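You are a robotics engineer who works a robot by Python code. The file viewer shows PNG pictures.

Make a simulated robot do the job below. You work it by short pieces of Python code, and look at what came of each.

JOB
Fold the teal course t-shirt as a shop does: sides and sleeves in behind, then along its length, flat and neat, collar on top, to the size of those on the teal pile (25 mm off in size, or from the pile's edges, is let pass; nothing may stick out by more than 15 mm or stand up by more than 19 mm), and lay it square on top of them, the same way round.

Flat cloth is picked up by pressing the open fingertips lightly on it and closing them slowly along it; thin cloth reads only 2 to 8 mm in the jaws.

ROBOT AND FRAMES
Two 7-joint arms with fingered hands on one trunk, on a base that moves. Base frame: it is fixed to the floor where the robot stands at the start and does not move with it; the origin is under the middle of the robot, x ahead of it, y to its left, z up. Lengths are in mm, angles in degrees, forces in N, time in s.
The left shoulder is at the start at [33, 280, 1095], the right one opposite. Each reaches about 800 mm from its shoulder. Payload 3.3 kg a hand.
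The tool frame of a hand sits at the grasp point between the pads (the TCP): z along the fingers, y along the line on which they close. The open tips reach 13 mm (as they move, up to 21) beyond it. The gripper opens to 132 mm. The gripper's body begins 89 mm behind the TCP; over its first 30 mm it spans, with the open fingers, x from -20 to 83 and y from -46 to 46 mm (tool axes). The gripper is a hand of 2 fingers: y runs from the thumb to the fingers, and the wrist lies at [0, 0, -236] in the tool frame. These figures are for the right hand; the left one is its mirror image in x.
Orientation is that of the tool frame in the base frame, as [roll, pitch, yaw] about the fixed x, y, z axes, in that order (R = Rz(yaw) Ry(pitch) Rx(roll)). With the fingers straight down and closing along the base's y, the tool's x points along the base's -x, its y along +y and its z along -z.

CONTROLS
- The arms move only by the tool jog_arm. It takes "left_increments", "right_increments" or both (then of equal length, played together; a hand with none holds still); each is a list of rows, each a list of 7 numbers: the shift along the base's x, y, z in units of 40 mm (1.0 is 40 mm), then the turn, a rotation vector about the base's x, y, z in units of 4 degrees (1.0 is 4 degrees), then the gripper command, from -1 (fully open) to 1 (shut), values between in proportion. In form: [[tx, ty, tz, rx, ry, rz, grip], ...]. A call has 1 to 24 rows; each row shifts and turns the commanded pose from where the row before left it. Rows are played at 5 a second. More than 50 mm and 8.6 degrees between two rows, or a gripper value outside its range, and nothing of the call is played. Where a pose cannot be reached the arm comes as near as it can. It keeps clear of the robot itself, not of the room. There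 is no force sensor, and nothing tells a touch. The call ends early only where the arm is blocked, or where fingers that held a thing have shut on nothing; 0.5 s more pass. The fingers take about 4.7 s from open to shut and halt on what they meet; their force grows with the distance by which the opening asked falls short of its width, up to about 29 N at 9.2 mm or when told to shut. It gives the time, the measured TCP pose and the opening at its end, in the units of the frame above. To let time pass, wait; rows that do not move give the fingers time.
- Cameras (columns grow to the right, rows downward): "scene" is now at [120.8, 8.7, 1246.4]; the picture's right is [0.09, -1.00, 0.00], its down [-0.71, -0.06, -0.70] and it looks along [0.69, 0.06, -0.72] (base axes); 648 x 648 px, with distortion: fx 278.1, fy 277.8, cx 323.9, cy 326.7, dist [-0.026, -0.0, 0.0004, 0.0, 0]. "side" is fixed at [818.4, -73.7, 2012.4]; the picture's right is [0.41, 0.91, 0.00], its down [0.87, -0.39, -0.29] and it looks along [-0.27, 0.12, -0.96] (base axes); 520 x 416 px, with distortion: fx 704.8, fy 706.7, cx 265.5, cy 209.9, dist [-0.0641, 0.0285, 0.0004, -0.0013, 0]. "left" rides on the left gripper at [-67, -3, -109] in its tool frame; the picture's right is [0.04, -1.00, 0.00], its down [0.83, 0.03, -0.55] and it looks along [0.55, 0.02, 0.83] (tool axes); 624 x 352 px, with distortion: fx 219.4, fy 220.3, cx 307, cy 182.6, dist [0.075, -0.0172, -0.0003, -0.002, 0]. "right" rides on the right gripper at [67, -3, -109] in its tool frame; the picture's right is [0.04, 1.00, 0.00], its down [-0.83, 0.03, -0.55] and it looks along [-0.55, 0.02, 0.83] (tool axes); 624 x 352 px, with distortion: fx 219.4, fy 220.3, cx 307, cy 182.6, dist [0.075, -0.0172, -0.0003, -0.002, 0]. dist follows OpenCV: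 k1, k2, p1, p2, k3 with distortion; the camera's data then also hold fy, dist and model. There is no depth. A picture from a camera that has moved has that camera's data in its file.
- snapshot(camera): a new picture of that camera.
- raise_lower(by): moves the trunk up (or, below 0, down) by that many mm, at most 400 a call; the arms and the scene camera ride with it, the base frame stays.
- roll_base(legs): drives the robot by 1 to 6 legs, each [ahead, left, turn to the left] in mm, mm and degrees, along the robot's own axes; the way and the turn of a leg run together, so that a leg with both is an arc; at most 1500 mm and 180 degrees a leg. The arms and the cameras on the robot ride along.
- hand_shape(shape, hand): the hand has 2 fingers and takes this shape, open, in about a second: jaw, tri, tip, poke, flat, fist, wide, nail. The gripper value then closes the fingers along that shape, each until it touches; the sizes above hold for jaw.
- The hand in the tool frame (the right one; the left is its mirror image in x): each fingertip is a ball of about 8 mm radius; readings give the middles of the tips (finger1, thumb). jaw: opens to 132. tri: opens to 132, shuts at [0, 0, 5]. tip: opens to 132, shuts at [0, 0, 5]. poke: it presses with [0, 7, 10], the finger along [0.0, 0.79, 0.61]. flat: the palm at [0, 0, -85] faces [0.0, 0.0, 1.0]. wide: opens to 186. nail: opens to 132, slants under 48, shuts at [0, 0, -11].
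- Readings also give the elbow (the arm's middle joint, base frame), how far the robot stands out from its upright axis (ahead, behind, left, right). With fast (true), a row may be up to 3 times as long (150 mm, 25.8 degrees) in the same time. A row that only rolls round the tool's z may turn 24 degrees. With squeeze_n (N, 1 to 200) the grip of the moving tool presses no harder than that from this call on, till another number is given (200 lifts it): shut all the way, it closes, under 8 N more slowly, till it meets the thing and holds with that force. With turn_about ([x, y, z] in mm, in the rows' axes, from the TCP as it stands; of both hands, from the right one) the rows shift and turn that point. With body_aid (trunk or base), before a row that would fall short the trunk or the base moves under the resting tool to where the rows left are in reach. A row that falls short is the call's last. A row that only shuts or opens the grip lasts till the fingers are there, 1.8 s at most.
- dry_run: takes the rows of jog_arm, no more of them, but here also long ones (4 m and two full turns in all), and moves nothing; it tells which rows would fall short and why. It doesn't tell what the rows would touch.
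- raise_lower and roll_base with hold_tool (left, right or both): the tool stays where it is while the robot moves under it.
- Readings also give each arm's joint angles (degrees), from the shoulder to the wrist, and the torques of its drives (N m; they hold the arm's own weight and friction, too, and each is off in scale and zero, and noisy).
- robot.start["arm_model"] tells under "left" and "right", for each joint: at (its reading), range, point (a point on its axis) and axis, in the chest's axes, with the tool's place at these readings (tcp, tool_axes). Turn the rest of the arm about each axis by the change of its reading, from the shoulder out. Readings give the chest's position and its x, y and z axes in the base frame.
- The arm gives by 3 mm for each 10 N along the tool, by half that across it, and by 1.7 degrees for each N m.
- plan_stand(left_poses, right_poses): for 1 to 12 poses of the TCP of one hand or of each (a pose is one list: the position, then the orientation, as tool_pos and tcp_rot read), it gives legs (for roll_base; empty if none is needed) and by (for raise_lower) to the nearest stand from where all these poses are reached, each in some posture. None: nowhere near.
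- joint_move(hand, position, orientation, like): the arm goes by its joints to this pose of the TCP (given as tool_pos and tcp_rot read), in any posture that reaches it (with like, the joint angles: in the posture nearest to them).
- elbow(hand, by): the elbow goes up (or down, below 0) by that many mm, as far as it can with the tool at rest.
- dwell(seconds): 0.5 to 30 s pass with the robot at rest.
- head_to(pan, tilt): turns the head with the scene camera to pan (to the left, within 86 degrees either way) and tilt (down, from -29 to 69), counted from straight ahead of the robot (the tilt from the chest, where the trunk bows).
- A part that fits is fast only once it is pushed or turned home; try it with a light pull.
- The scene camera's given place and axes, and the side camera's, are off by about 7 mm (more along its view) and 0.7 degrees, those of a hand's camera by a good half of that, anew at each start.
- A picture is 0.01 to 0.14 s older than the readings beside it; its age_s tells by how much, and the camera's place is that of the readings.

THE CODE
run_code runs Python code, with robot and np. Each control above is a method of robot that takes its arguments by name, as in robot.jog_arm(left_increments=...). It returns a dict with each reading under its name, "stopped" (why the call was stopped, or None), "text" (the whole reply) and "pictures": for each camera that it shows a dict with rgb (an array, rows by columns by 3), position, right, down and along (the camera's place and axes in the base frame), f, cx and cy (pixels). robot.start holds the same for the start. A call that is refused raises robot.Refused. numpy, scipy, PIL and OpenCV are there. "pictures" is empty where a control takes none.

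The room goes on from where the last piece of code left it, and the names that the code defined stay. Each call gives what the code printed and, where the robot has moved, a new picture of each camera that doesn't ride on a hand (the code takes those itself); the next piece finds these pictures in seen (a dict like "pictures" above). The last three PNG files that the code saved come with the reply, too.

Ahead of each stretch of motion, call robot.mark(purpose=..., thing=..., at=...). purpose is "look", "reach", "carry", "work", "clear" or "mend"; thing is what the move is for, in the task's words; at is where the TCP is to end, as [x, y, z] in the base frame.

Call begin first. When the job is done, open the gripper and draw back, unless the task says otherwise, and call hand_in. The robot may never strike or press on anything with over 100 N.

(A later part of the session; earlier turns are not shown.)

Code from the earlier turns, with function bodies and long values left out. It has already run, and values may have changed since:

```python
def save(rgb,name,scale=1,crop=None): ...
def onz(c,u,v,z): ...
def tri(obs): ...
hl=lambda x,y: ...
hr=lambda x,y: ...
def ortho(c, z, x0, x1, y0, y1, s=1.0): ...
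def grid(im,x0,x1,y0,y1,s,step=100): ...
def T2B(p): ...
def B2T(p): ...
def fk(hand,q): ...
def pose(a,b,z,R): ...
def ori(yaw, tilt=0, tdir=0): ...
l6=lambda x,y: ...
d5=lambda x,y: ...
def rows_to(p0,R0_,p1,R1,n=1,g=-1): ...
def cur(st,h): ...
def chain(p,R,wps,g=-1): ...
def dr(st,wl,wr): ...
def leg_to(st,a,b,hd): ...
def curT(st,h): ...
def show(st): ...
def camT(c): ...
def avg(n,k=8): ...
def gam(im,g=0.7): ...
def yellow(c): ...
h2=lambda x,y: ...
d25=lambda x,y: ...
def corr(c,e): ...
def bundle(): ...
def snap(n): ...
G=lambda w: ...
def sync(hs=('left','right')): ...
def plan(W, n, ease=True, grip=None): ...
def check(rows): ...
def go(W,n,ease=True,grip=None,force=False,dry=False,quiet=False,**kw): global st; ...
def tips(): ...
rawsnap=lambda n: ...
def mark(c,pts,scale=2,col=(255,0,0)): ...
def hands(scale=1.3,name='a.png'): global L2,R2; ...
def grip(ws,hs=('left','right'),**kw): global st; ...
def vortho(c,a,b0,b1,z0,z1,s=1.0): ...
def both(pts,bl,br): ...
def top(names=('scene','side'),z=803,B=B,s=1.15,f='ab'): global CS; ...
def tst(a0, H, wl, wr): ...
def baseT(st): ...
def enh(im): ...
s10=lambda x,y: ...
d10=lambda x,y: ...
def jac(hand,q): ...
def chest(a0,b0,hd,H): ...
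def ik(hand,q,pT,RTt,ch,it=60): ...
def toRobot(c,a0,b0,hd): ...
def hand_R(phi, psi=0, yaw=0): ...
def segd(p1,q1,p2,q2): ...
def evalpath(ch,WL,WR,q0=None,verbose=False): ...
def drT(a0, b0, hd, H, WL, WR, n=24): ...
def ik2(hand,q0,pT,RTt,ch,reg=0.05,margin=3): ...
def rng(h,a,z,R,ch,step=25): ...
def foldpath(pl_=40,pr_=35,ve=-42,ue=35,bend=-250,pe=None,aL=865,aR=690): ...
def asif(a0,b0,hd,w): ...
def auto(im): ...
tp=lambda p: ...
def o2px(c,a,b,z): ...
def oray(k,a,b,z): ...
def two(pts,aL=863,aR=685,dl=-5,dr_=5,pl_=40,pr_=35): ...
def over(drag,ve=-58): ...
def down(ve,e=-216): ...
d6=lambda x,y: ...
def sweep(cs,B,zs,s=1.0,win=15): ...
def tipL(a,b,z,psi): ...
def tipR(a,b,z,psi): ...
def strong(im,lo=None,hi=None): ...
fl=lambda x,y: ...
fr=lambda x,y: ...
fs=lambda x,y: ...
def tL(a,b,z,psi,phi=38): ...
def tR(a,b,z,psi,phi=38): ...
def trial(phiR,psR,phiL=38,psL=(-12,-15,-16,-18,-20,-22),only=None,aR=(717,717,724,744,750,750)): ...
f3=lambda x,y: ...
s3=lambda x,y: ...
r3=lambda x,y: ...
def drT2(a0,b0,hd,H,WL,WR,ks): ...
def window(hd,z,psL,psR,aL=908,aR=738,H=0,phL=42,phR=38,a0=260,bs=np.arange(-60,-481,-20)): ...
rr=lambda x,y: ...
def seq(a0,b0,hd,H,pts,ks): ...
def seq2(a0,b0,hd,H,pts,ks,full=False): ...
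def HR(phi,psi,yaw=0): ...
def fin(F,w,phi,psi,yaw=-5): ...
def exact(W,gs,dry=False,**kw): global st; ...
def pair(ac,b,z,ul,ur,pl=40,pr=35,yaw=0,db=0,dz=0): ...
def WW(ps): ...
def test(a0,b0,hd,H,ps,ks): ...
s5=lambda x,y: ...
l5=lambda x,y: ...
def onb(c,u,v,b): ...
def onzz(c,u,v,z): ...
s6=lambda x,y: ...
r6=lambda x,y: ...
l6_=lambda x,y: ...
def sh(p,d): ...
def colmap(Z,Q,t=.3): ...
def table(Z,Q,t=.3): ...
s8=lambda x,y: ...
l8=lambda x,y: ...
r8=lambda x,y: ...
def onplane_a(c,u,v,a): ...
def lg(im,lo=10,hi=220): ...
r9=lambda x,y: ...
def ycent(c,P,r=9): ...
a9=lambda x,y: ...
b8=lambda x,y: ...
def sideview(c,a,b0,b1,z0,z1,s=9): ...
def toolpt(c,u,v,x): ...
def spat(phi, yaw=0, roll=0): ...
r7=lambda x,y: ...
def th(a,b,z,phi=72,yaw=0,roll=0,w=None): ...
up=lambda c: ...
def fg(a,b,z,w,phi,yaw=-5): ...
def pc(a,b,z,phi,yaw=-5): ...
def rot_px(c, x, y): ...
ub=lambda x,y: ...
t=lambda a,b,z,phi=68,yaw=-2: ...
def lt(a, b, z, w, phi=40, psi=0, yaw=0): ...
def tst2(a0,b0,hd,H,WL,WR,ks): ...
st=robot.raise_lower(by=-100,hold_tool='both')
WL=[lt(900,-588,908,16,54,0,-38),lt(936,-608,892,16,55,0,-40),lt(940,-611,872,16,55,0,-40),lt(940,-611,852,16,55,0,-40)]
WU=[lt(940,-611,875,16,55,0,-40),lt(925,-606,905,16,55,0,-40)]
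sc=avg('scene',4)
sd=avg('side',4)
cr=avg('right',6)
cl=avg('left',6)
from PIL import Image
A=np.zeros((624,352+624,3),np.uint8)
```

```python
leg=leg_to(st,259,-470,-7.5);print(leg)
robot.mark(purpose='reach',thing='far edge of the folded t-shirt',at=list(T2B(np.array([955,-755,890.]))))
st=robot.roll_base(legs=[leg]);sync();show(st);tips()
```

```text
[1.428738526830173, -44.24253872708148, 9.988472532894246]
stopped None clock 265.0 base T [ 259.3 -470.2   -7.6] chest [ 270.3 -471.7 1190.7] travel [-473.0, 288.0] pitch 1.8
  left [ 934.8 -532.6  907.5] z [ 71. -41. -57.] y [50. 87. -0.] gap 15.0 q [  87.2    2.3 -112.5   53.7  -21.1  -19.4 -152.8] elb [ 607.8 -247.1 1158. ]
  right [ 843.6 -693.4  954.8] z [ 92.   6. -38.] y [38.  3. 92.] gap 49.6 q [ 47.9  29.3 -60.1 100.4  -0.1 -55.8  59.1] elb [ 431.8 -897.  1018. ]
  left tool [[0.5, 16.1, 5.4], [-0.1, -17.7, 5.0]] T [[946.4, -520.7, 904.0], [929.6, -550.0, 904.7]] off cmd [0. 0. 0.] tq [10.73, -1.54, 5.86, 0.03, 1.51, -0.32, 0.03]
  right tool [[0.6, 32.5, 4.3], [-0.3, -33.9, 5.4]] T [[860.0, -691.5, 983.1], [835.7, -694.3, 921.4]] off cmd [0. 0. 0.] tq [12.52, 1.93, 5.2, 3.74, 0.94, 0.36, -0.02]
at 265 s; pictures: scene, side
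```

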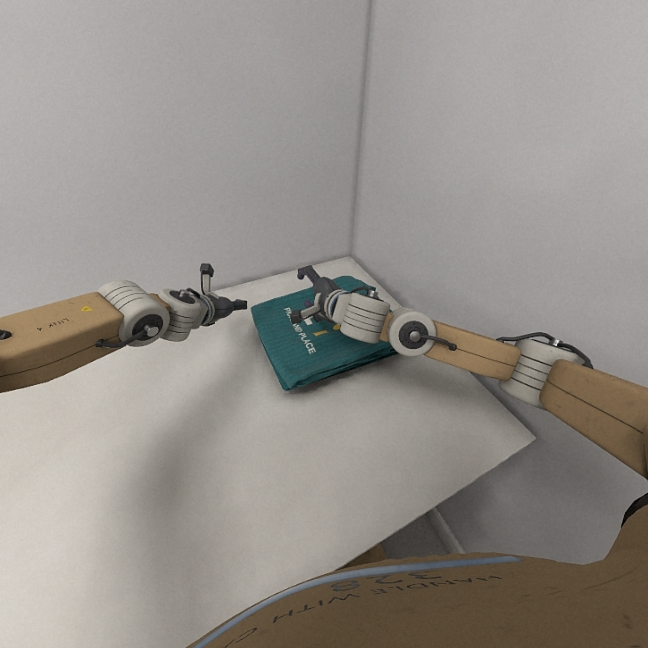

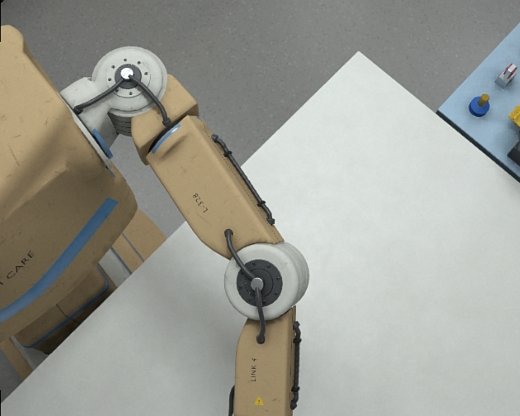

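```python
cr=avg('right',10);cl=avg('left',10);sc=avg('scene',6)
crA,clA,scA=cr,cl,sc
print(cr['position'],cl['position'])
save(gam(up(cr)) if True else up(cr),'/tmp/a.png',2)
save(gam(np.asarray(cl['rgb'])),'/tmp/b.png',2.2)
save(sideview(cr,948,-920,-570,835,900,4),'/tmp/c.png')
```

```text
[ 736.3 -634.7  993.5] [ 892.4 -509.3 1017. ]
at 265 s; pictures: a.png, b.png, c.png
```

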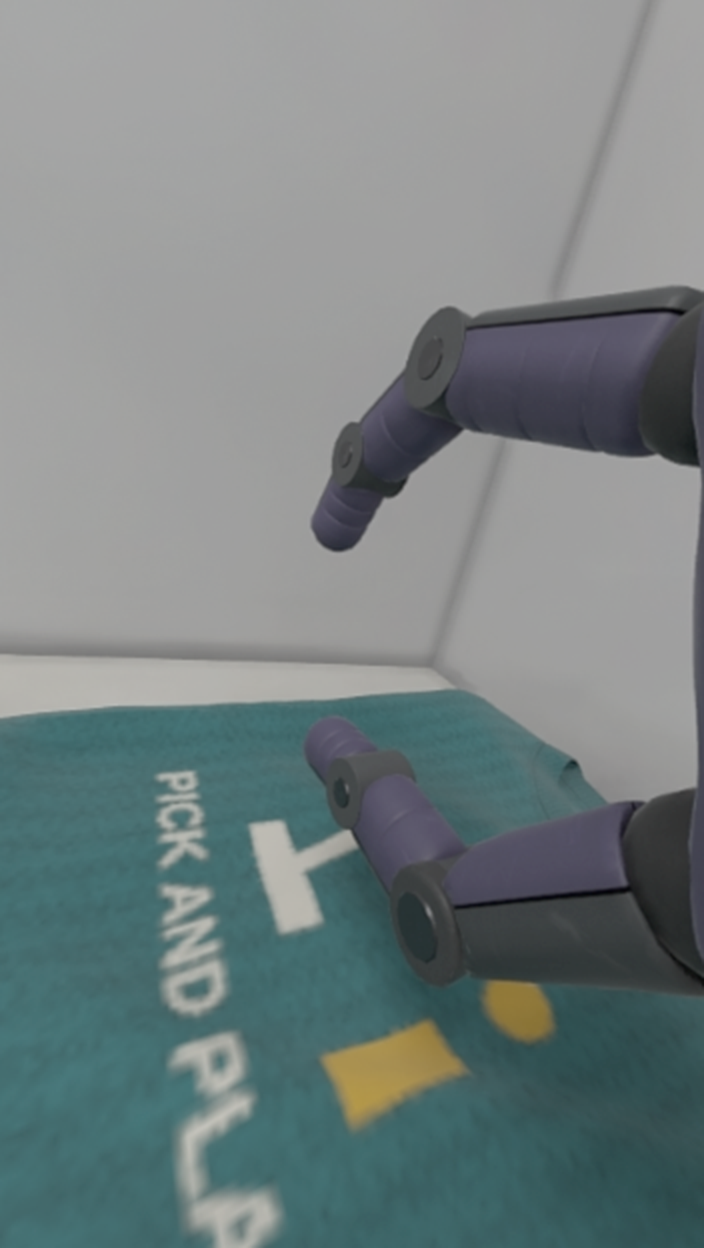

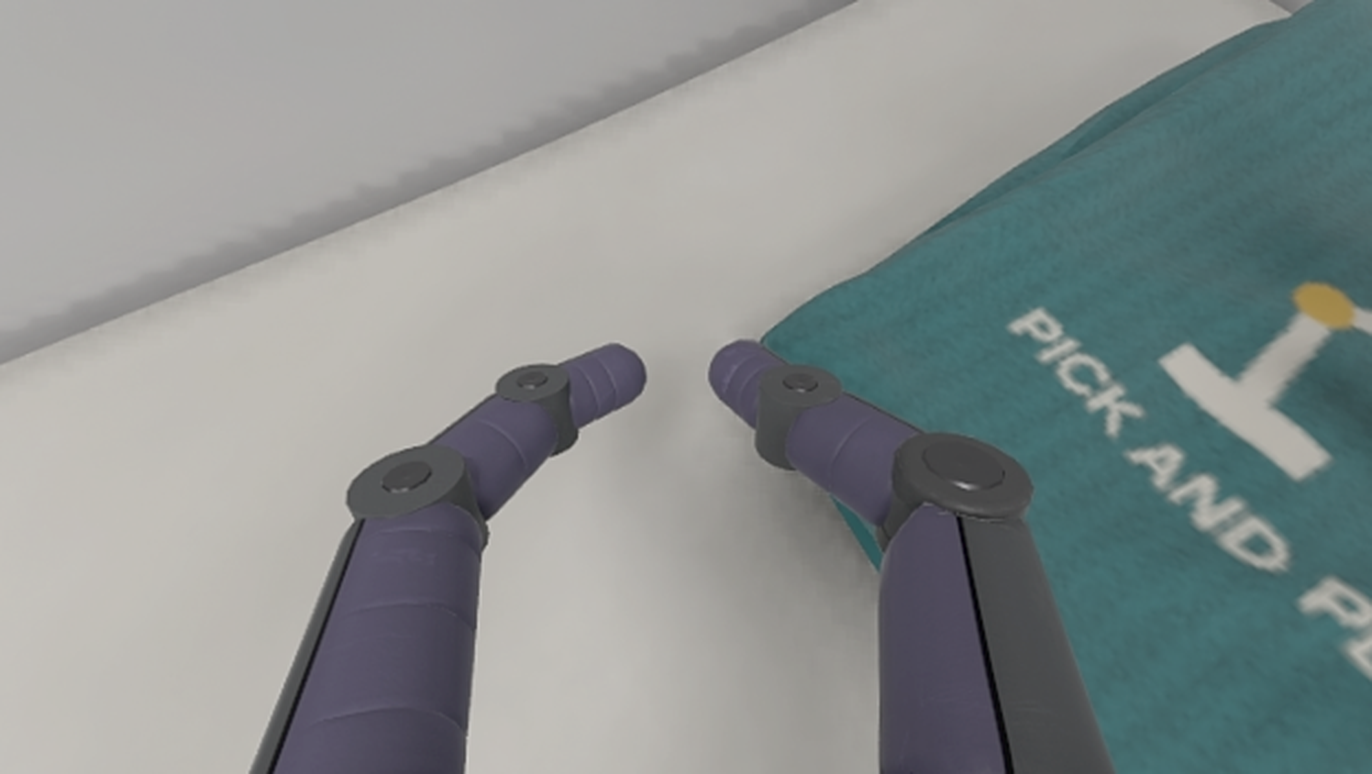

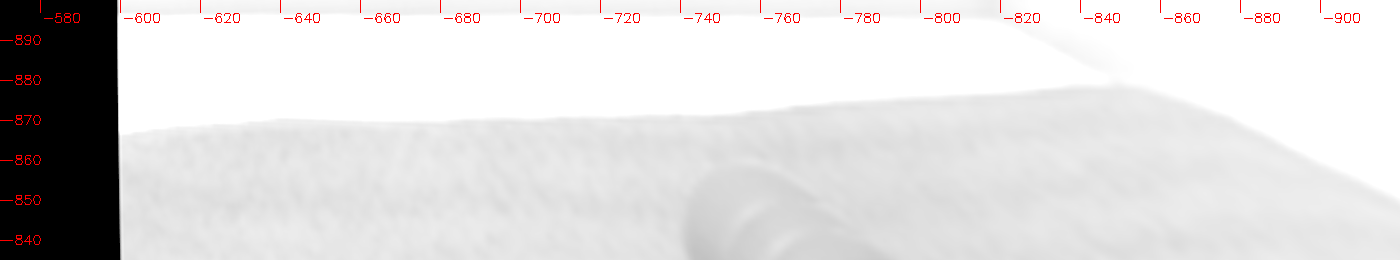

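```python
robot.mark(purpose='reach',thing='far edge of the folded t-shirt',at=list(T2B(th(955,-755,890,70,0)[0])))
W={'left':[lt(925,-580,902,16,56,0,-36),lt(916,-612,885,16,58,0,-40),lt(915,-614,868,16,58,0,-40)],
   'right':[th(885,-730,912,69,1),th(935,-752,898,70,0),th(955,-756,885,70,-2)]}
ok=go(W,9,dry=True)
if ok:
    go(W,9);tips()
    cr=avg('right',8);cl=avg('left',8)
    save(gam(up(cr)),'/tmp/a.png',2);save(gam(np.asarray(cl['rgb'])),'/tmp/b.png',2.2)
    print(cr['position'],cl['position']);crB,clB=cr,cl
```

```text
{'left': (np.float64(14.3), np.float64(1.9)), 'right': (np.float64(19.6), np.float64(1.3))} every row is in reach
{'left': (np.float64(14.3), np.float64(1.9)), 'right': (np.float64(19.6), np.float64(1.3))} every row is in reach
stopped None clock 267.9 base T [ 259.5 -469.9   -7.7] chest [ 270.6 -471.4 1190.7] travel [-473.0, 288.0] pitch 1.8
  left [ 912.6 -609.5  871.4] z [ 65. -54. -53.] y [64. 77. -0.] gap 15.0 q [  79.1  -10.9 -120.    33.8   -9.5   -7.8 -157. ] elb [ 580.3 -309.3 1117. ]
  right [ 961.5 -756.   918.6] z [ 94.  -3. -34.] y [34. -1. 94.] gap 49.6 q [ 56.3  15.1 -58.7  55.3   3.3 -30.   55.8] elb [ 481.2 -834.4 1037.1]
  left tool [[0.5, 16.1, 5.4], [-0.1, -17.7, 5.0]] T [[926.2, -599.9, 868.1], [904.6, -625.9, 868.9]] off cmd [0.2 1.  0.8] tq [10.49, -2.5, 4.1, -1.05, 1.58, -0.17, 0.04]
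  right tool [[0.6, 32.5, 4.3], [-0.3, -33.9, 5.4]] T [[976.7, -756.0, 947.7], [955.0, -756.1, 884.9]] off cmd [-0.5  0.2 -0.2] tq [15.98, 0.99, 3.68, 3.64, 1.1, 0.38, -0.02]
[ 859.3 -686.3  952.8] [ 870.3 -575.7  978.2]
at 268 s; pictures: scene, side, a.png, b.png
```

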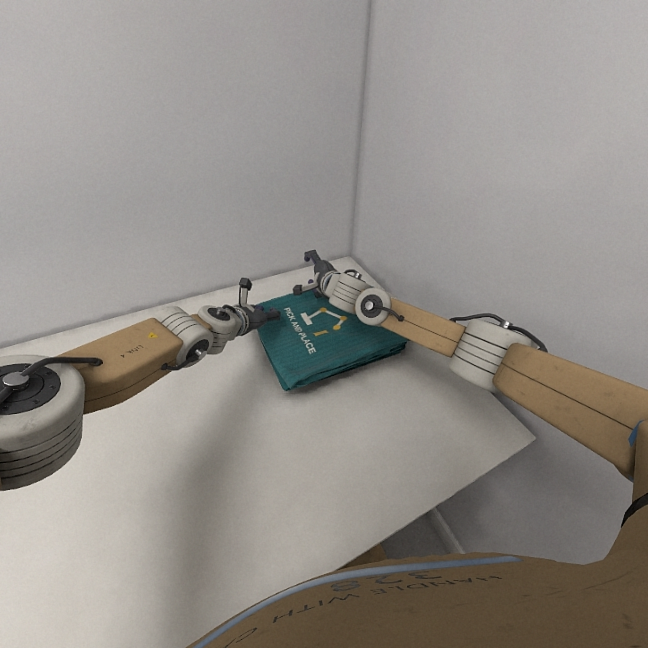

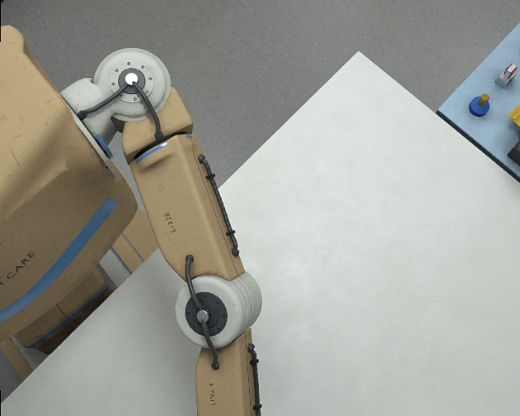

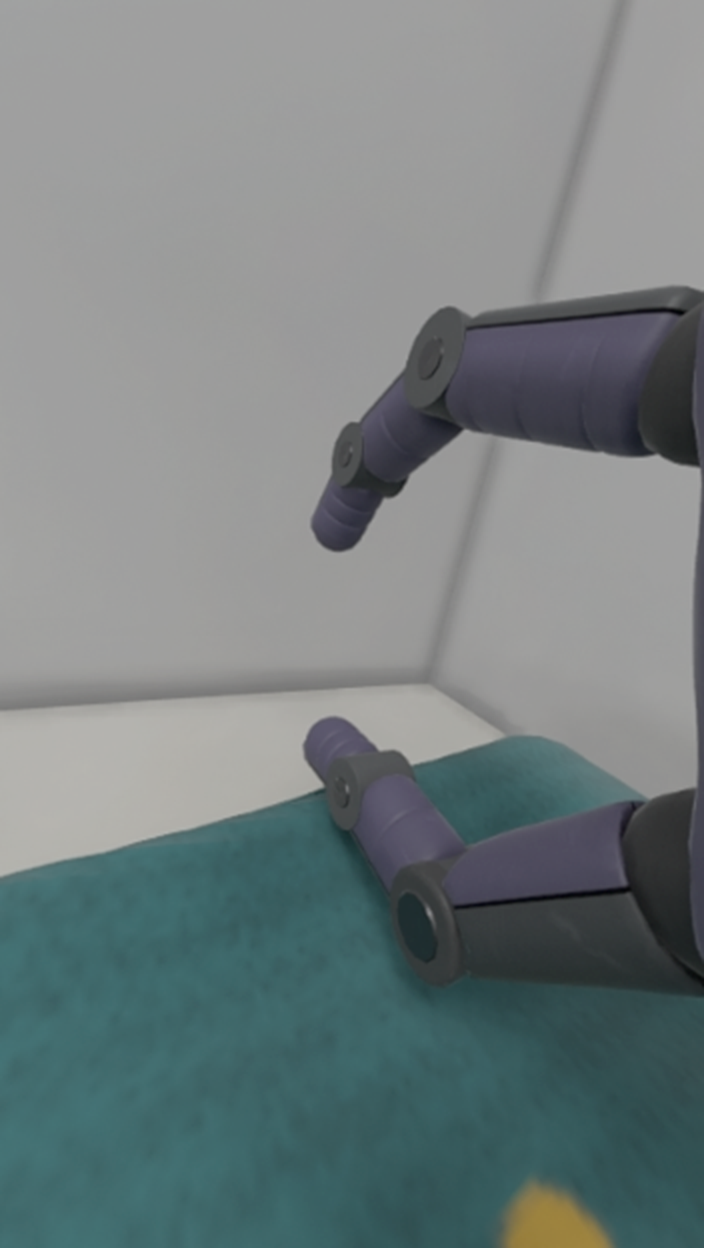

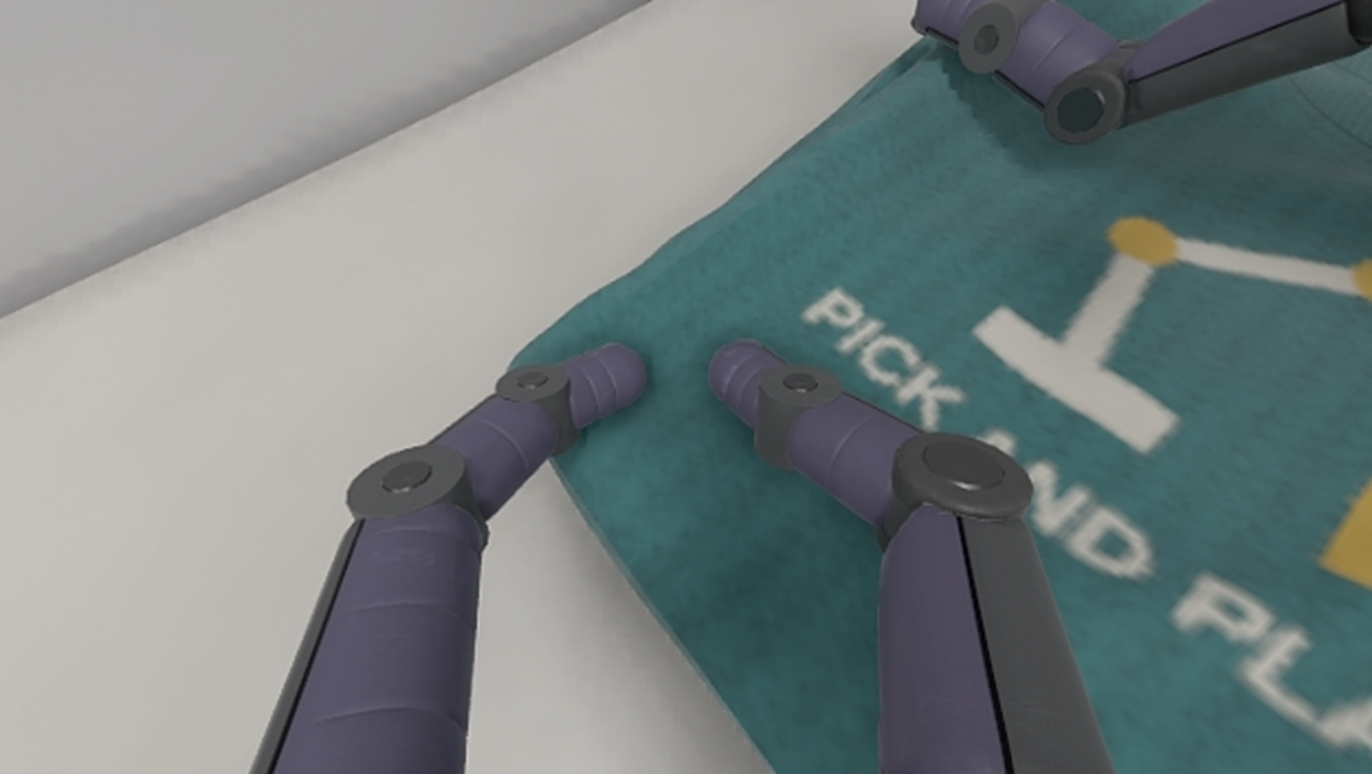

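```python
def skyline(c,cols):
    U=up(c).astype(float);out=[]
    for j in cols:
        col=U[:,j];t=(col[:,1]-col[:,0])  # teal: G-R large
        idx=np.where(t>22)[0];idx=idx[idx>200]
        if len(idx)==0: continue
        i=idx[0]
        # subpixel on red channel
        r=col[i-4:i+5,0];hi=r[:2].mean();lo=r[-2:].mean()
        if hi-lo<40: continue
        e=i-4-0.5+np.clip((r-lo)/(hi-lo),0,1).sum()
        out.append((623-e,j))
    return out
def prof(c,a,cols=range(4,348,6)):
    return np.array([onplane_a(c,u,v,a) for u,v in skyline(c,cols)])
for a in (940,950,955,960,965):
    PA=prof(crA,a);PB=prof(crB,a)
    bs=np.arange(-690,-881,-15.)
    f=lambda P:np.interp(-bs,-P[:,1],P[:,2],left=np.nan,right=np.nan)
    print(a,'A',np.round(f(PA)));print(a,'B',np.round(f(PB)))
print(bs)
```

```text
940 A [875. 876. 876. 876. 877. 878. 880. 880. 881. 882. 882. 880. 874.]
940 B [880. 880. 880. 881. 882. 883. 884. 885. 887. 888. 885.  nan  nan]
950 A [869. 870. 870. 870. 870. 872. 873. 874. 875. 876. 877. 876. 873.]
950 B [871. 870. 871. 872. 873. 874. 875. 876. 877. 879. 880. 877. 872.]
955 A [867. 867. 867. 867. 867. 869. 870. 871. 872. 873. 874. 874. 871.]
955 B [866. 866. 866. 867. 868. 869. 870. 871. 873. 874. 875. 875. 871.]
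960 A [864. 864. 864. 864. 865. 865. 867. 868. 869. 870. 871. 872. 870.]
960 B [862. 861. 862. 862. 864. 865. 865. 866. 868. 869. 870. 872. 870.]
965 A [861. 861. 861. 861. 862. 862. 864. 865. 866. 867. 868. 869. 868.]
965 B [857. 857. 857. 858. 859. 860. 861. 862. 863. 864. 866. 867. 867.]
[-690. -705. -720. -735. -750. -765. -780. -795. -810. -825. -840. -855. -870.]
at 268 s; pictures: none, as the robot has not moved
```

```python
robot.mark(purpose='work',thing='far edge of the folded t-shirt (smooth it flat)',at=list(T2B(th(958,-872,857,70,-10)[0])))
W1={'left':[lt(915,-615,852,16,58,0,-40)],'right':[th(956,-757,858,70,-4)]}
ok=go(W1,6,dry=True)
if ok:
    go(W1,6);tips()
    W2={'right':[th(957,-815,857,70,-7),th(958,-872,857,70,-10)]}
    print(go(W2,12,dry=True))
    cr=avg('right',4);cl=avg('left',4)
    save(gam(up(cr)),'/tmp/a.png',2);save(gam(np.asarray(cl['rgb'])),'/tmp/b.png',2.2)
```

```text
{'left': (np.float64(3.6), np.float64(0.0)), 'right': (np.float64(6.1), np.float64(0.5))} every row is in reach
{'left': (np.float64(3.6), np.float64(0.0)), 'right': (np.float64(6.1), np.float64(0.5))} every row is in reach
stopped None clock 269.5 base T [ 258.4 -469.7   -7.7] chest [ 269.1 -471.1 1190.9] travel [-473.0, 288.0] pitch 1.7
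  left [ 913.3 -611.4  857.9] z [ 65. -54. -53.] y [64. 77. -0.] gap 16.1 q [  75.   -14.8 -121.3   23.7   -7.8   -3.3 -158. ] elb [ 566.5 -326.3 1099. ]
  right [ 962.8 -757.2  893.1] z [ 94.  -6. -34.] y [34. -3. 94.] gap 48.3 q [ 55.5  11.2 -59.7  47.3   7.4 -26.3  55.1] elb [ 484.1 -814.9 1032. ]
  left tool [[0.5, 16.1, 5.4], [0.1, -16.9, 5.2]] T [[927.0, -601.8, 854.6], [905.9, -627.2, 855.1]] off cmd [0.9 0.1 3.3] tq [7.8, -3.69, 2.31, 0.01, 0.17, 0.28, 0.0]
  right tool [[0.6, 32.5, 4.3], [0.3, -31.7, 5.7]] T [[978.0, -757.7, 922.1], [957.3, -756.4, 861.4]] off cmd [-0.2  0.3  1.3] tq [14.05, -0.33, 2.56, 2.65, 0.35, 0.18, 0.05]
{'right': (np.float64(12.3), np.float64(0.6))} every row is in reach
True
at 269 s; pictures: scene, side, a.png, b.png
```

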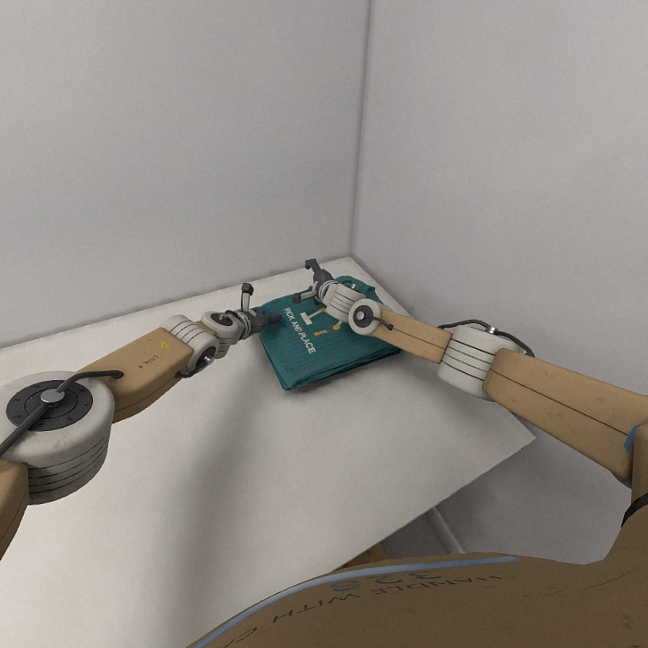

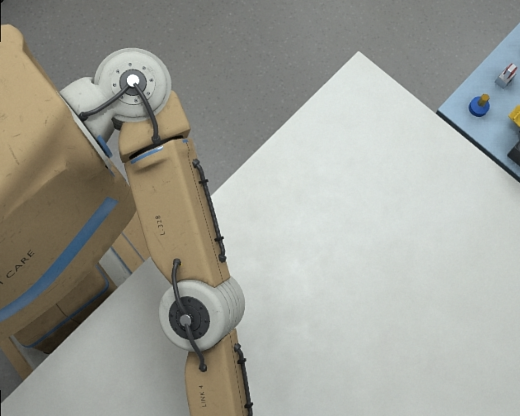

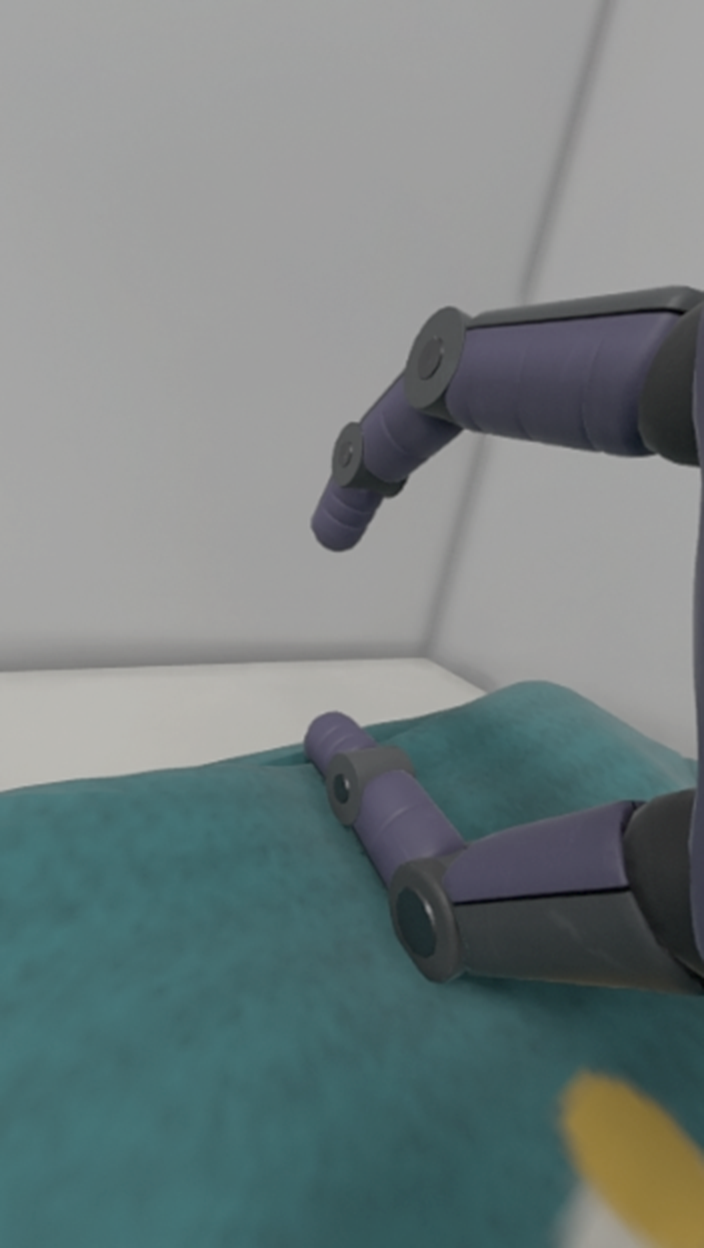

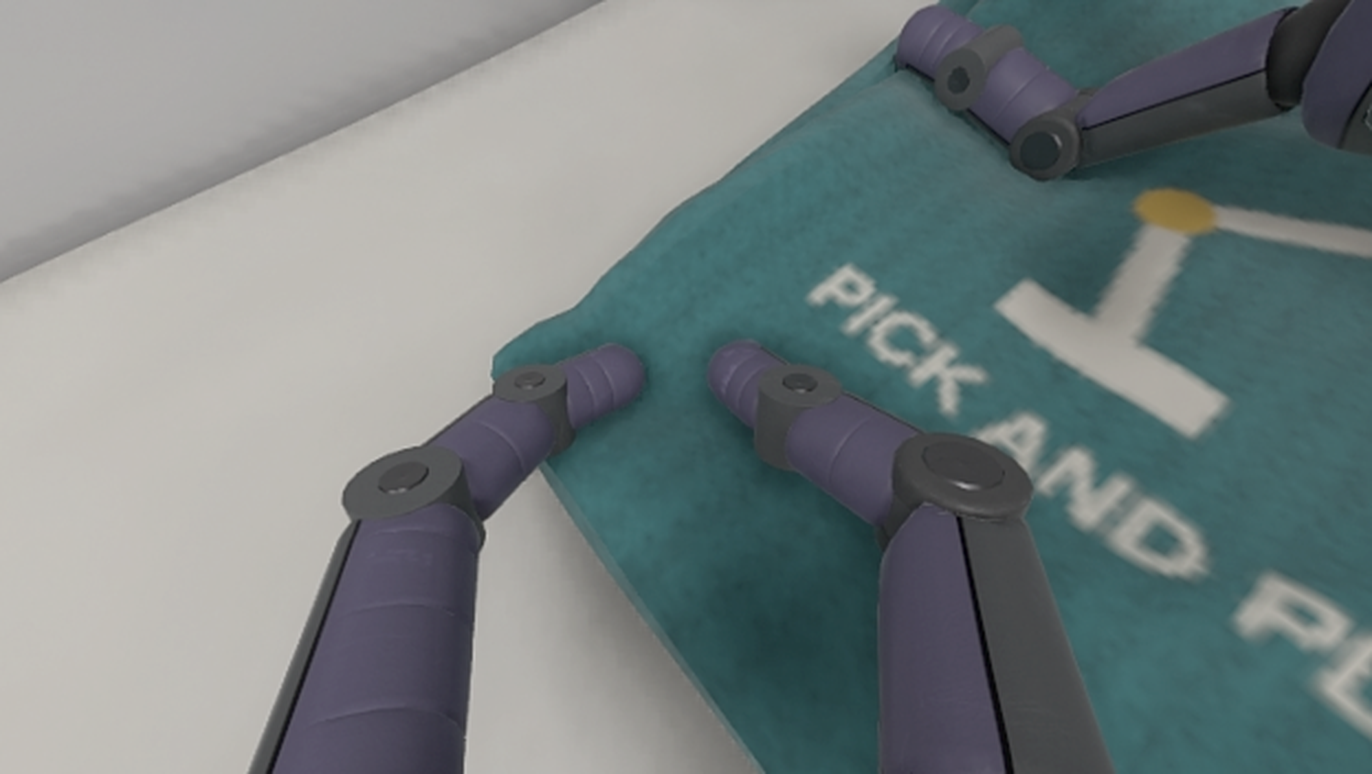

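```python
W2={'right':[th(956,-763,861.5,70,-4.3),th(957,-815,861.5,70,-7),th(958,-868,861,70,-10)]}
go(W2,12);tips()
cr=avg('right',4);cl=avg('left',4)
save(gam(up(cr)),'/tmp/a.png',2);save(gam(np.asarray(cl['rgb'])),'/tmp/b.png',2.2)
```

```text
{'right': (np.float64(12.3), np.float64(0.7))} every row is in reach
stopped None clock 272.3 base T [ 258.4 -469.6   -7.7] chest [ 269.2 -471.  1190.8] travel [-473.0, 288.0] pitch 1.7
  left [ 913.2 -611.5  857.9] z [ 65. -55. -52.] y [64. 77. -0.] gap 14.8 q [  75.   -14.8 -121.3   23.7   -7.8   -3.4 -158. ] elb [ 566.5 -326.3 1099. ]
  right [ 965.3 -868.8  895.2] z [ 92. -17. -34.] y [34. -6. 94.] gap 49.2 q [ 57.9  17.6 -57.5  40.5   3.9 -20.5  58.6] elb [ 482.1 -847.8 1046. ]
  left tool [[0.5, 16.1, 5.4], [0.1, -16.9, 5.2]] T [[926.9, -602.0, 854.6], [905.8, -627.3, 855.1]] off cmd [ 0.9 -0.   3.3] tq [7.71, -2.98, 2.42, 0.34, 0.05, 0.18, -0.01]
  right tool [[0.6, 32.5, 4.3], [-0.2, -33.1, 5.3]] T [[980.3, -870.8, 924.2], [958.9, -868.0, 862.3]] off cmd [0.4 0.4 0.4] tq [14.79, 2.7, 2.69, 1.48, 0.99, -0.17, -0.13]
at 272 s; pictures: scene, side, a.png, b.png
```

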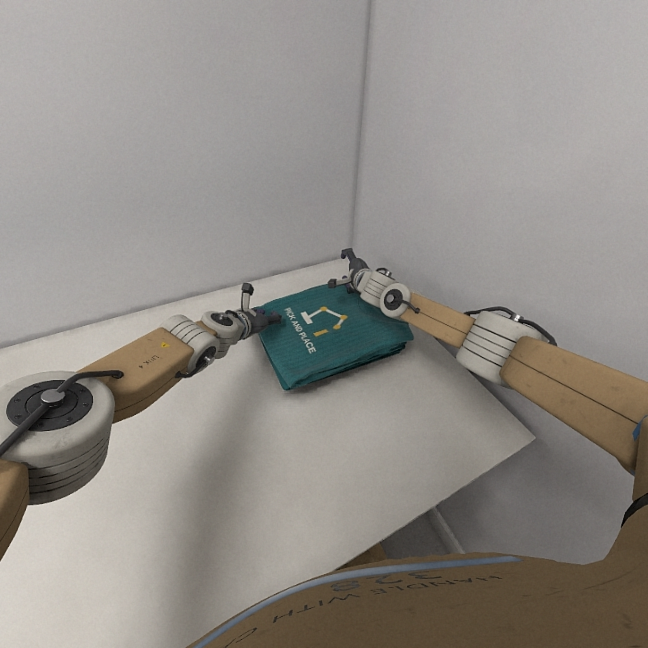

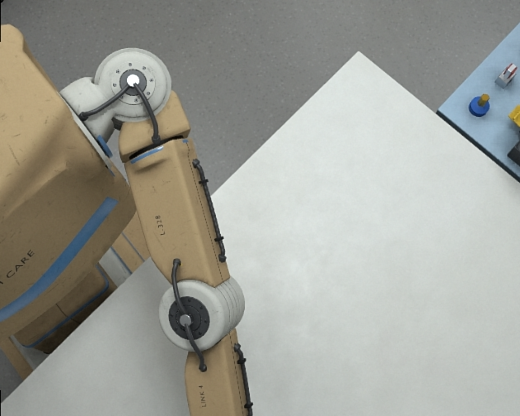

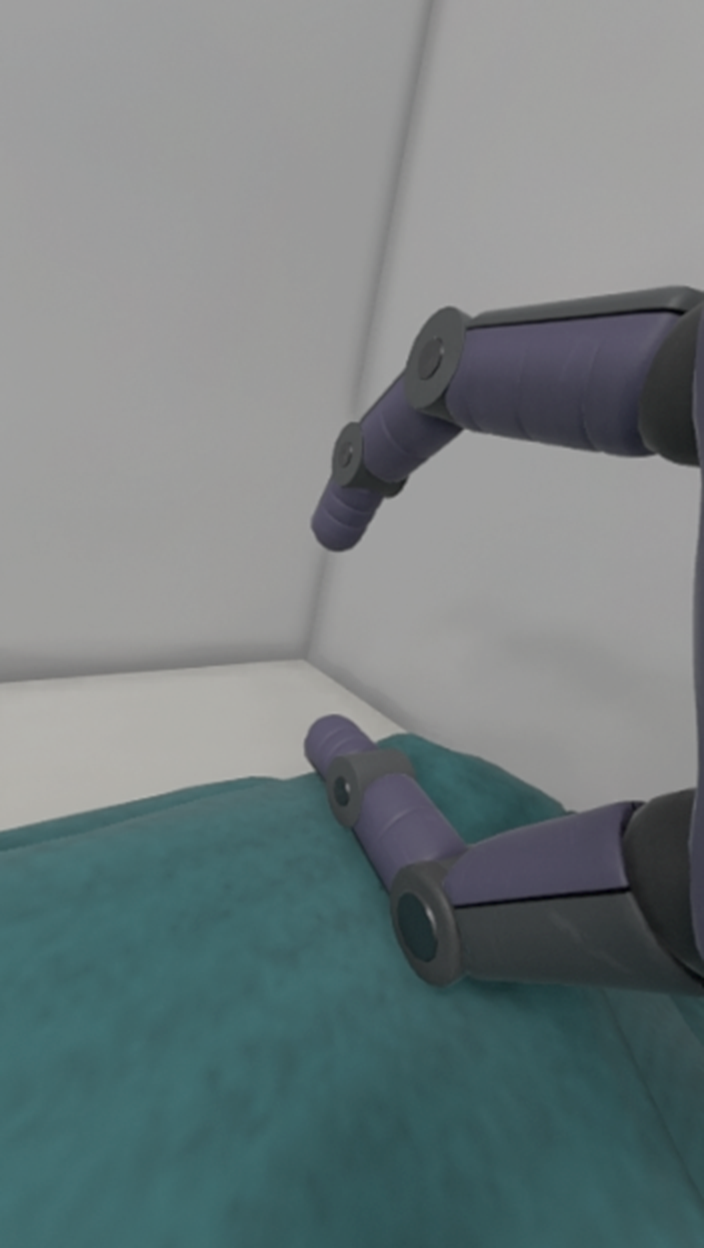

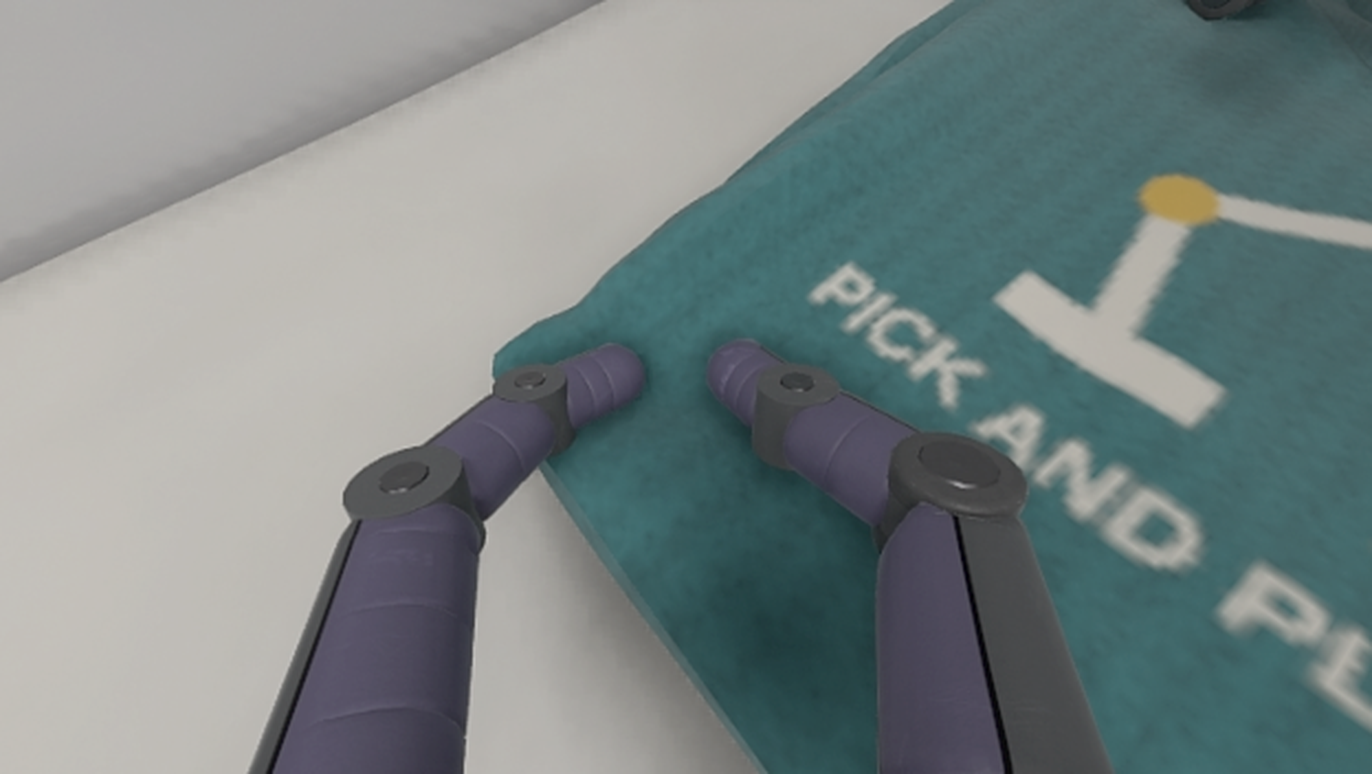

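```python
crC=avg('right',8);print(crC['position'])
for (x,y) in [(405,735),(440,745),(490,762),(565,810),(250,777),(285,779),(100,808)]:
    u,v=623-y/2,x/2
    print((x,y),[np.round(onz(crC,u,v,z)).tolist() for z in (855,865,872)])
```

```text
[ 873.8 -785.5  929.3]
(405, 735) [[961.0, -904.0, 855.0], [949.0, -888.0, 865.0], [941.0, -877.0, 872.0]]
(440, 745) [[951.0, -912.0, 855.0], [941.0, -895.0, 865.0], [933.0, -883.0, 872.0]]
(490, 762) [[936.0, -922.0, 855.0], [928.0, -903.0, 865.0], [922.0, -891.0, 872.0]]
(565, 810) [[910.0, -922.0, 855.0], [905.0, -904.0, 865.0], [902.0, -891.0, 872.0]]
(250, 777) [[962.0, -843.0, 855.0], [950.0, -835.0, 865.0], [942.0, -830.0, 872.0]]
(285, 779) [[957.0, -851.0, 855.0], [946.0, -842.0, 865.0], [938.0, -836.0, 872.0]]
(100, 808) [[966.0, -810.0, 855.0], [953.0, -807.0, 865.0], [945.0, -804.0, 872.0]]
at 272 s; pictures: none, as the robot has not moved
```

```python
W2={'right':[th(957,-880,858.5,70,-11),th(956,-893,858,70,-12)]}
W3={'right':[th(955,-895,872,70,-12),th(940,-880,898,70,-10),th(880,-800,905,72,-5),th(850,-760,895,76,-2)]}
print(go({'right':W2['right']+W3['right']},20,dry=True))
go(W2,5);tips()
cr=avg('right',4);save(gam(up(cr)),'/tmp/a.png',2)
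robot.mark(purpose='clear',thing='folded t-shirt',at=list(T2B(th(850,-760,895,76,-2)[0])))
go({'right':W3['right'][:2]},5)
cr=avg('right',8);crD=cr;save(gam(up(cr)),'/tmp/b.png',2);print(cr['position'])
```

```text
{'right': (np.float64(15.6), np.float64(1.3))} every row is in reach
True
{'right': (np.float64(7.5), np.float64(0.6))} every row is in reach
stopped None clock 273.7 base T [ 258.5 -469.7   -7.7] chest [ 269.3 -471.2 1190.7] travel [-473.0, 288.0] pitch 1.7
  left [ 913.5 -611.5  857.8] z [ 65. -55. -52.] y [64. 77. -0.] gap 16.5 q [  75.   -14.8 -121.3   23.7   -7.8   -3.4 -158. ] elb [ 566.5 -326.3 1099. ]
  right [ 963.4 -894.9  891.7] z [ 92. -20. -35.] y [34. -7. 94.] gap 49.8 q [ 58.3  18.  -56.5  37.2   3.6 -18.7  58.6] elb [ 482.2 -850.  1049. ]
  left tool [[0.5, 16.1, 5.4], [-0.3, -17.3, 4.1]] T [[927.1, -601.9, 854.5], [905.2, -627.2, 855.9]] off cmd [ 1.1 -0.   3.2] tq [7.81, -3.06, 2.67, 0.46, 0.05, 0.19, 0.02]
  right tool [[0.6, 32.5, 4.3], [-0.3, -33.1, 4.9]] T [[978.5, -897.4, 920.7], [956.6, -893.9, 859.0]] off cmd [ 0.6 -0.4 -0.1] tq [14.73, 2.79, 2.28, 2.32, 0.88, -0.07, -0.1]
{'right': (np.float64(13.1), np.float64(0.8))} every row is in reach
stopped None clock 275.8 base T [ 258.8 -470.4   -7.7] chest [ 269.6 -471.8 1191.6] travel [-473.0, 288.0] pitch 1.7
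  left [ 913.5 -611.1  857.7] z [ 65. -55. -52.] y [64. 77. -0.] gap 16.5 q [  75.1  -14.5 -121.3   24.4   -7.7   -3.7 -158. ] elb [ 567.3 -324.5 1100. ]
  right [ 946.5 -880.7  933.4] z [ 93. -17. -34.] y [33. -6. 94.] gap 49.6 q [ 56.4  27.  -56.5  59.    0.2 -30.3  61.2] elb [ 460.6 -890.8 1049.1]
[ 855.1 -797.3  967. ]
at 276 s; pictures: scene, side, a.png, b.png
```

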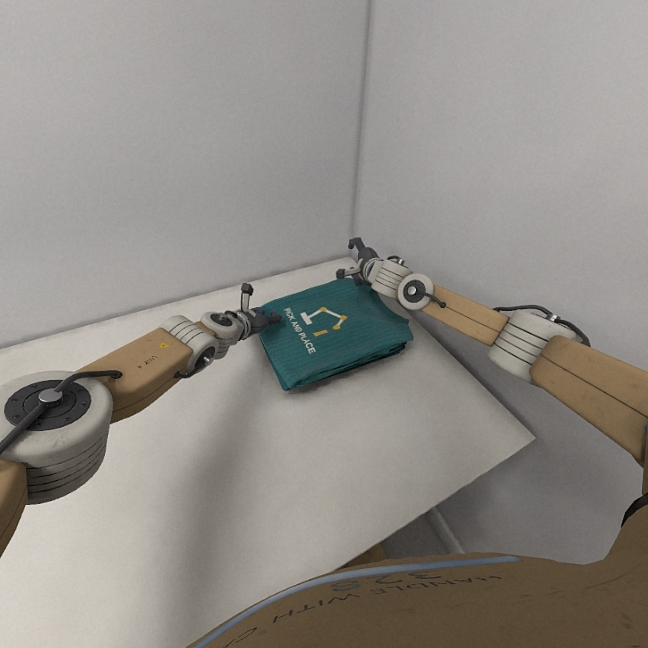

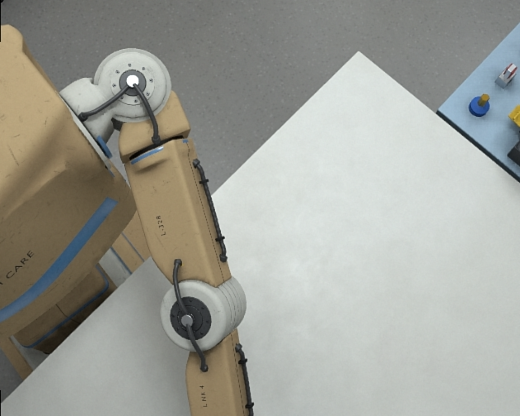

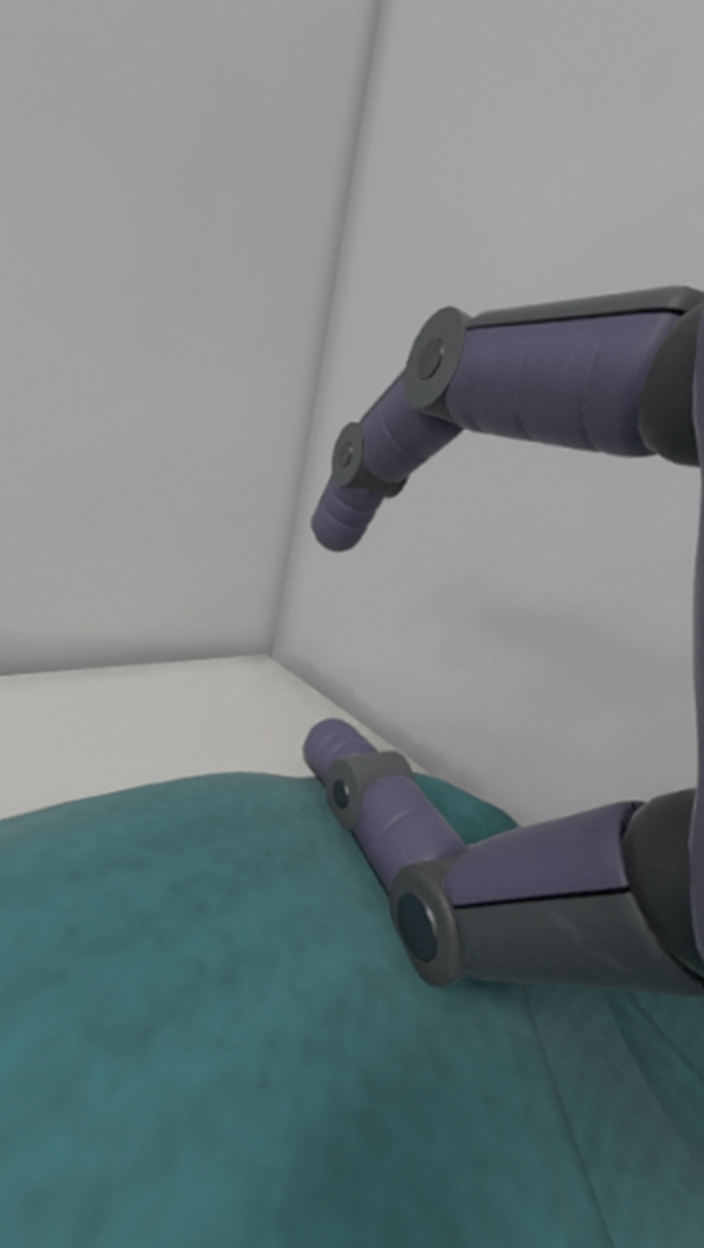

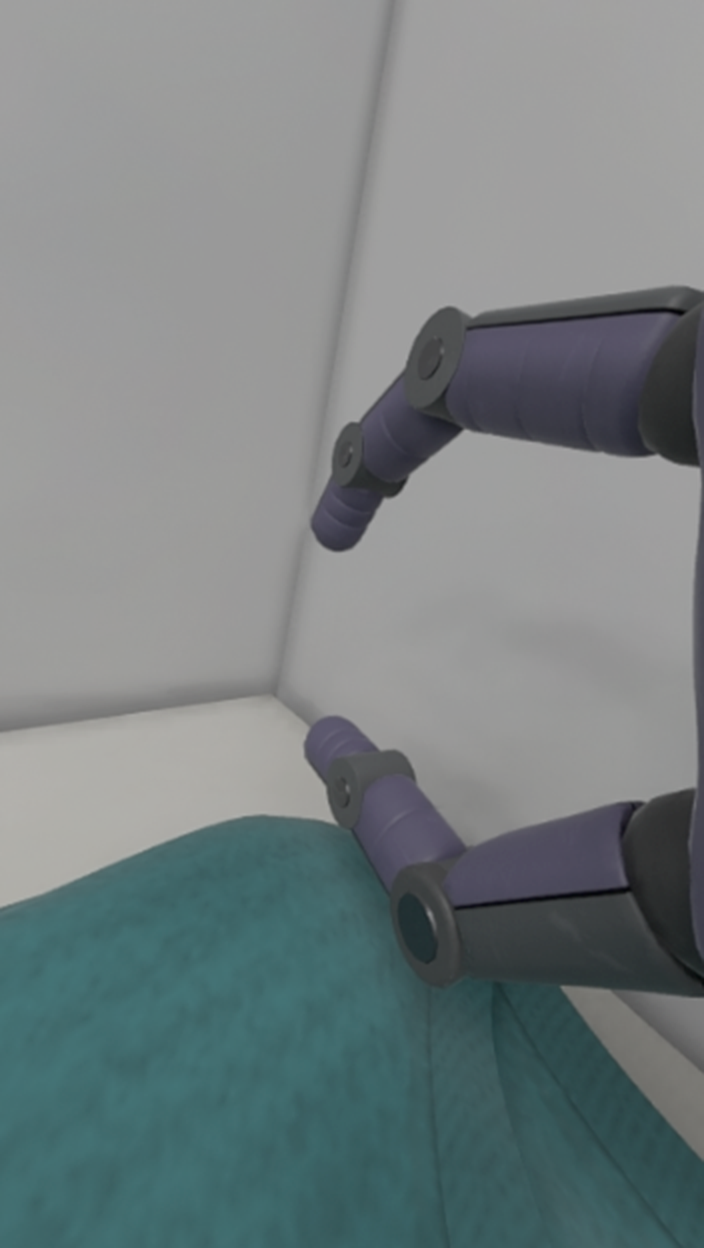

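```python
robot.mark(purpose='clear',thing='folded t-shirt',at=list(T2B(th(840,-755,897,76,0)[0])))
W={'right':[th(915,-835,902,72,-7),th(875,-790,901,74,-3),th(840,-757,897,76,0)],
   'left':[lt(915,-615,872,16,58,0,-40),lt(910,-595,900,16,57,0,-38),lt(900,-560,915,16,55,0,-36)]}
if go(W,10,dry=True):
    go(W,10)
    cr=avg('right',10);cl=avg('left',10);crE,clE=cr,cl
    save(gam(up(cr)),'/tmp/a.png',2);save(gam(np.asarray(cl['rgb'])),'/tmp/b.png',2.2);print(cr['position'],cl['position'])
    bs=np.arange(-645,-911,-15.);print(bs)
    f=lambda P:np.interp(-bs,-P[:,1],P[:,2],left=np.nan,right=np.nan)
    for a in (945,950,955,960,965):
        print(a,'D',np.round(f(prof(crD,a))));print(a,'E',np.round(f(prof(crE,a))))
```

```text
{'right': (np.float64(19.6), np.float64(1.4)), 'left': (np.float64(14.5), np.float64(1.1))} every row is in reach
{'right': (np.float64(19.6), np.float64(1.4)), 'left': (np.float64(14.5), np.float64(1.1))} every row is in reach
stopped None clock 279.1 base T [ 259.  -470.    -7.7] chest [ 270.  -471.5 1189.9] travel [-473.0, 288.0] pitch 1.8
  left [ 897.1 -555.9  918.3] z [ 66. -48. -58.] y [59. 81.  0.] gap 15.8 q [  91.7    4.1 -116.2   65.   -20.   -20.5 -149.6] elb [ 611.7 -237.9 1179. ]
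  right [ 843.3 -756.7  931.8] z [ 97.  -0. -24.] y [24.  0. 97.] gap 49.8 q [ 42.5  35.1 -66.9  96.3  24.1 -42.   49.1] elb [ 401.3 -917.8 1006. ]
[ 735.8 -690.5  954.6] [ 857.7 -528.5 1028. ]
[-645. -660. -675. -690. -705. -720. -735. -750. -765. -780. -795. -810. -825. -840. -855. -870. -885. -900.]
945 D [ nan  nan  nan  nan  nan  nan  nan  nan  nan  nan  nan 878. 880. 881. 879. 874.  nan  nan]
945 E [ nan  nan 870. 871. 871. 870. 870. 870. 870. 870. 870. 871. 872. 872. 871. 867. 861. 856.]
950 D [ nan  nan  nan  nan  nan  nan  nan  nan  nan  nan  nan 873. 875. 876. 875. 871.  nan  nan]
950 E [ nan  nan 868. 869. 869. 868. 868. 868. 868. 868. 868. 868. 869. 870. 869. 866. 861. 855.]
955 D [ nan  nan  nan  nan  nan  nan  nan  nan  nan  nan  nan 868. 870. 871. 870. 867.  nan  nan]
955 E [ nan  nan 866. 867. 867. 866. 866. 866. 866. 866. 866. 866. 867. 868. 868. 866. 861. 854.]
960 D [ nan  nan  nan  nan  nan  nan  nan  nan  nan  nan  nan 863. 864. 866. 866. 863. 857.  nan]
960 E [ nan  nan 864. 865. 865. 864. 864. 864. 864. 864. 864. 864. 865. 866. 866. 864. 860. 854.]
965 D [ nan  nan  nan  nan  nan  nan  nan  nan  nan  nan  nan 858. 859. 861. 861. 859. 854.  nan]
965 E [ nan  nan 862. 863. 863. 862. 862. 862. 862. 862. 862. 862. 863. 864. 864. 863. 859. 854.]
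at 279 s; pictures: scene, side, a.png, b.png
```

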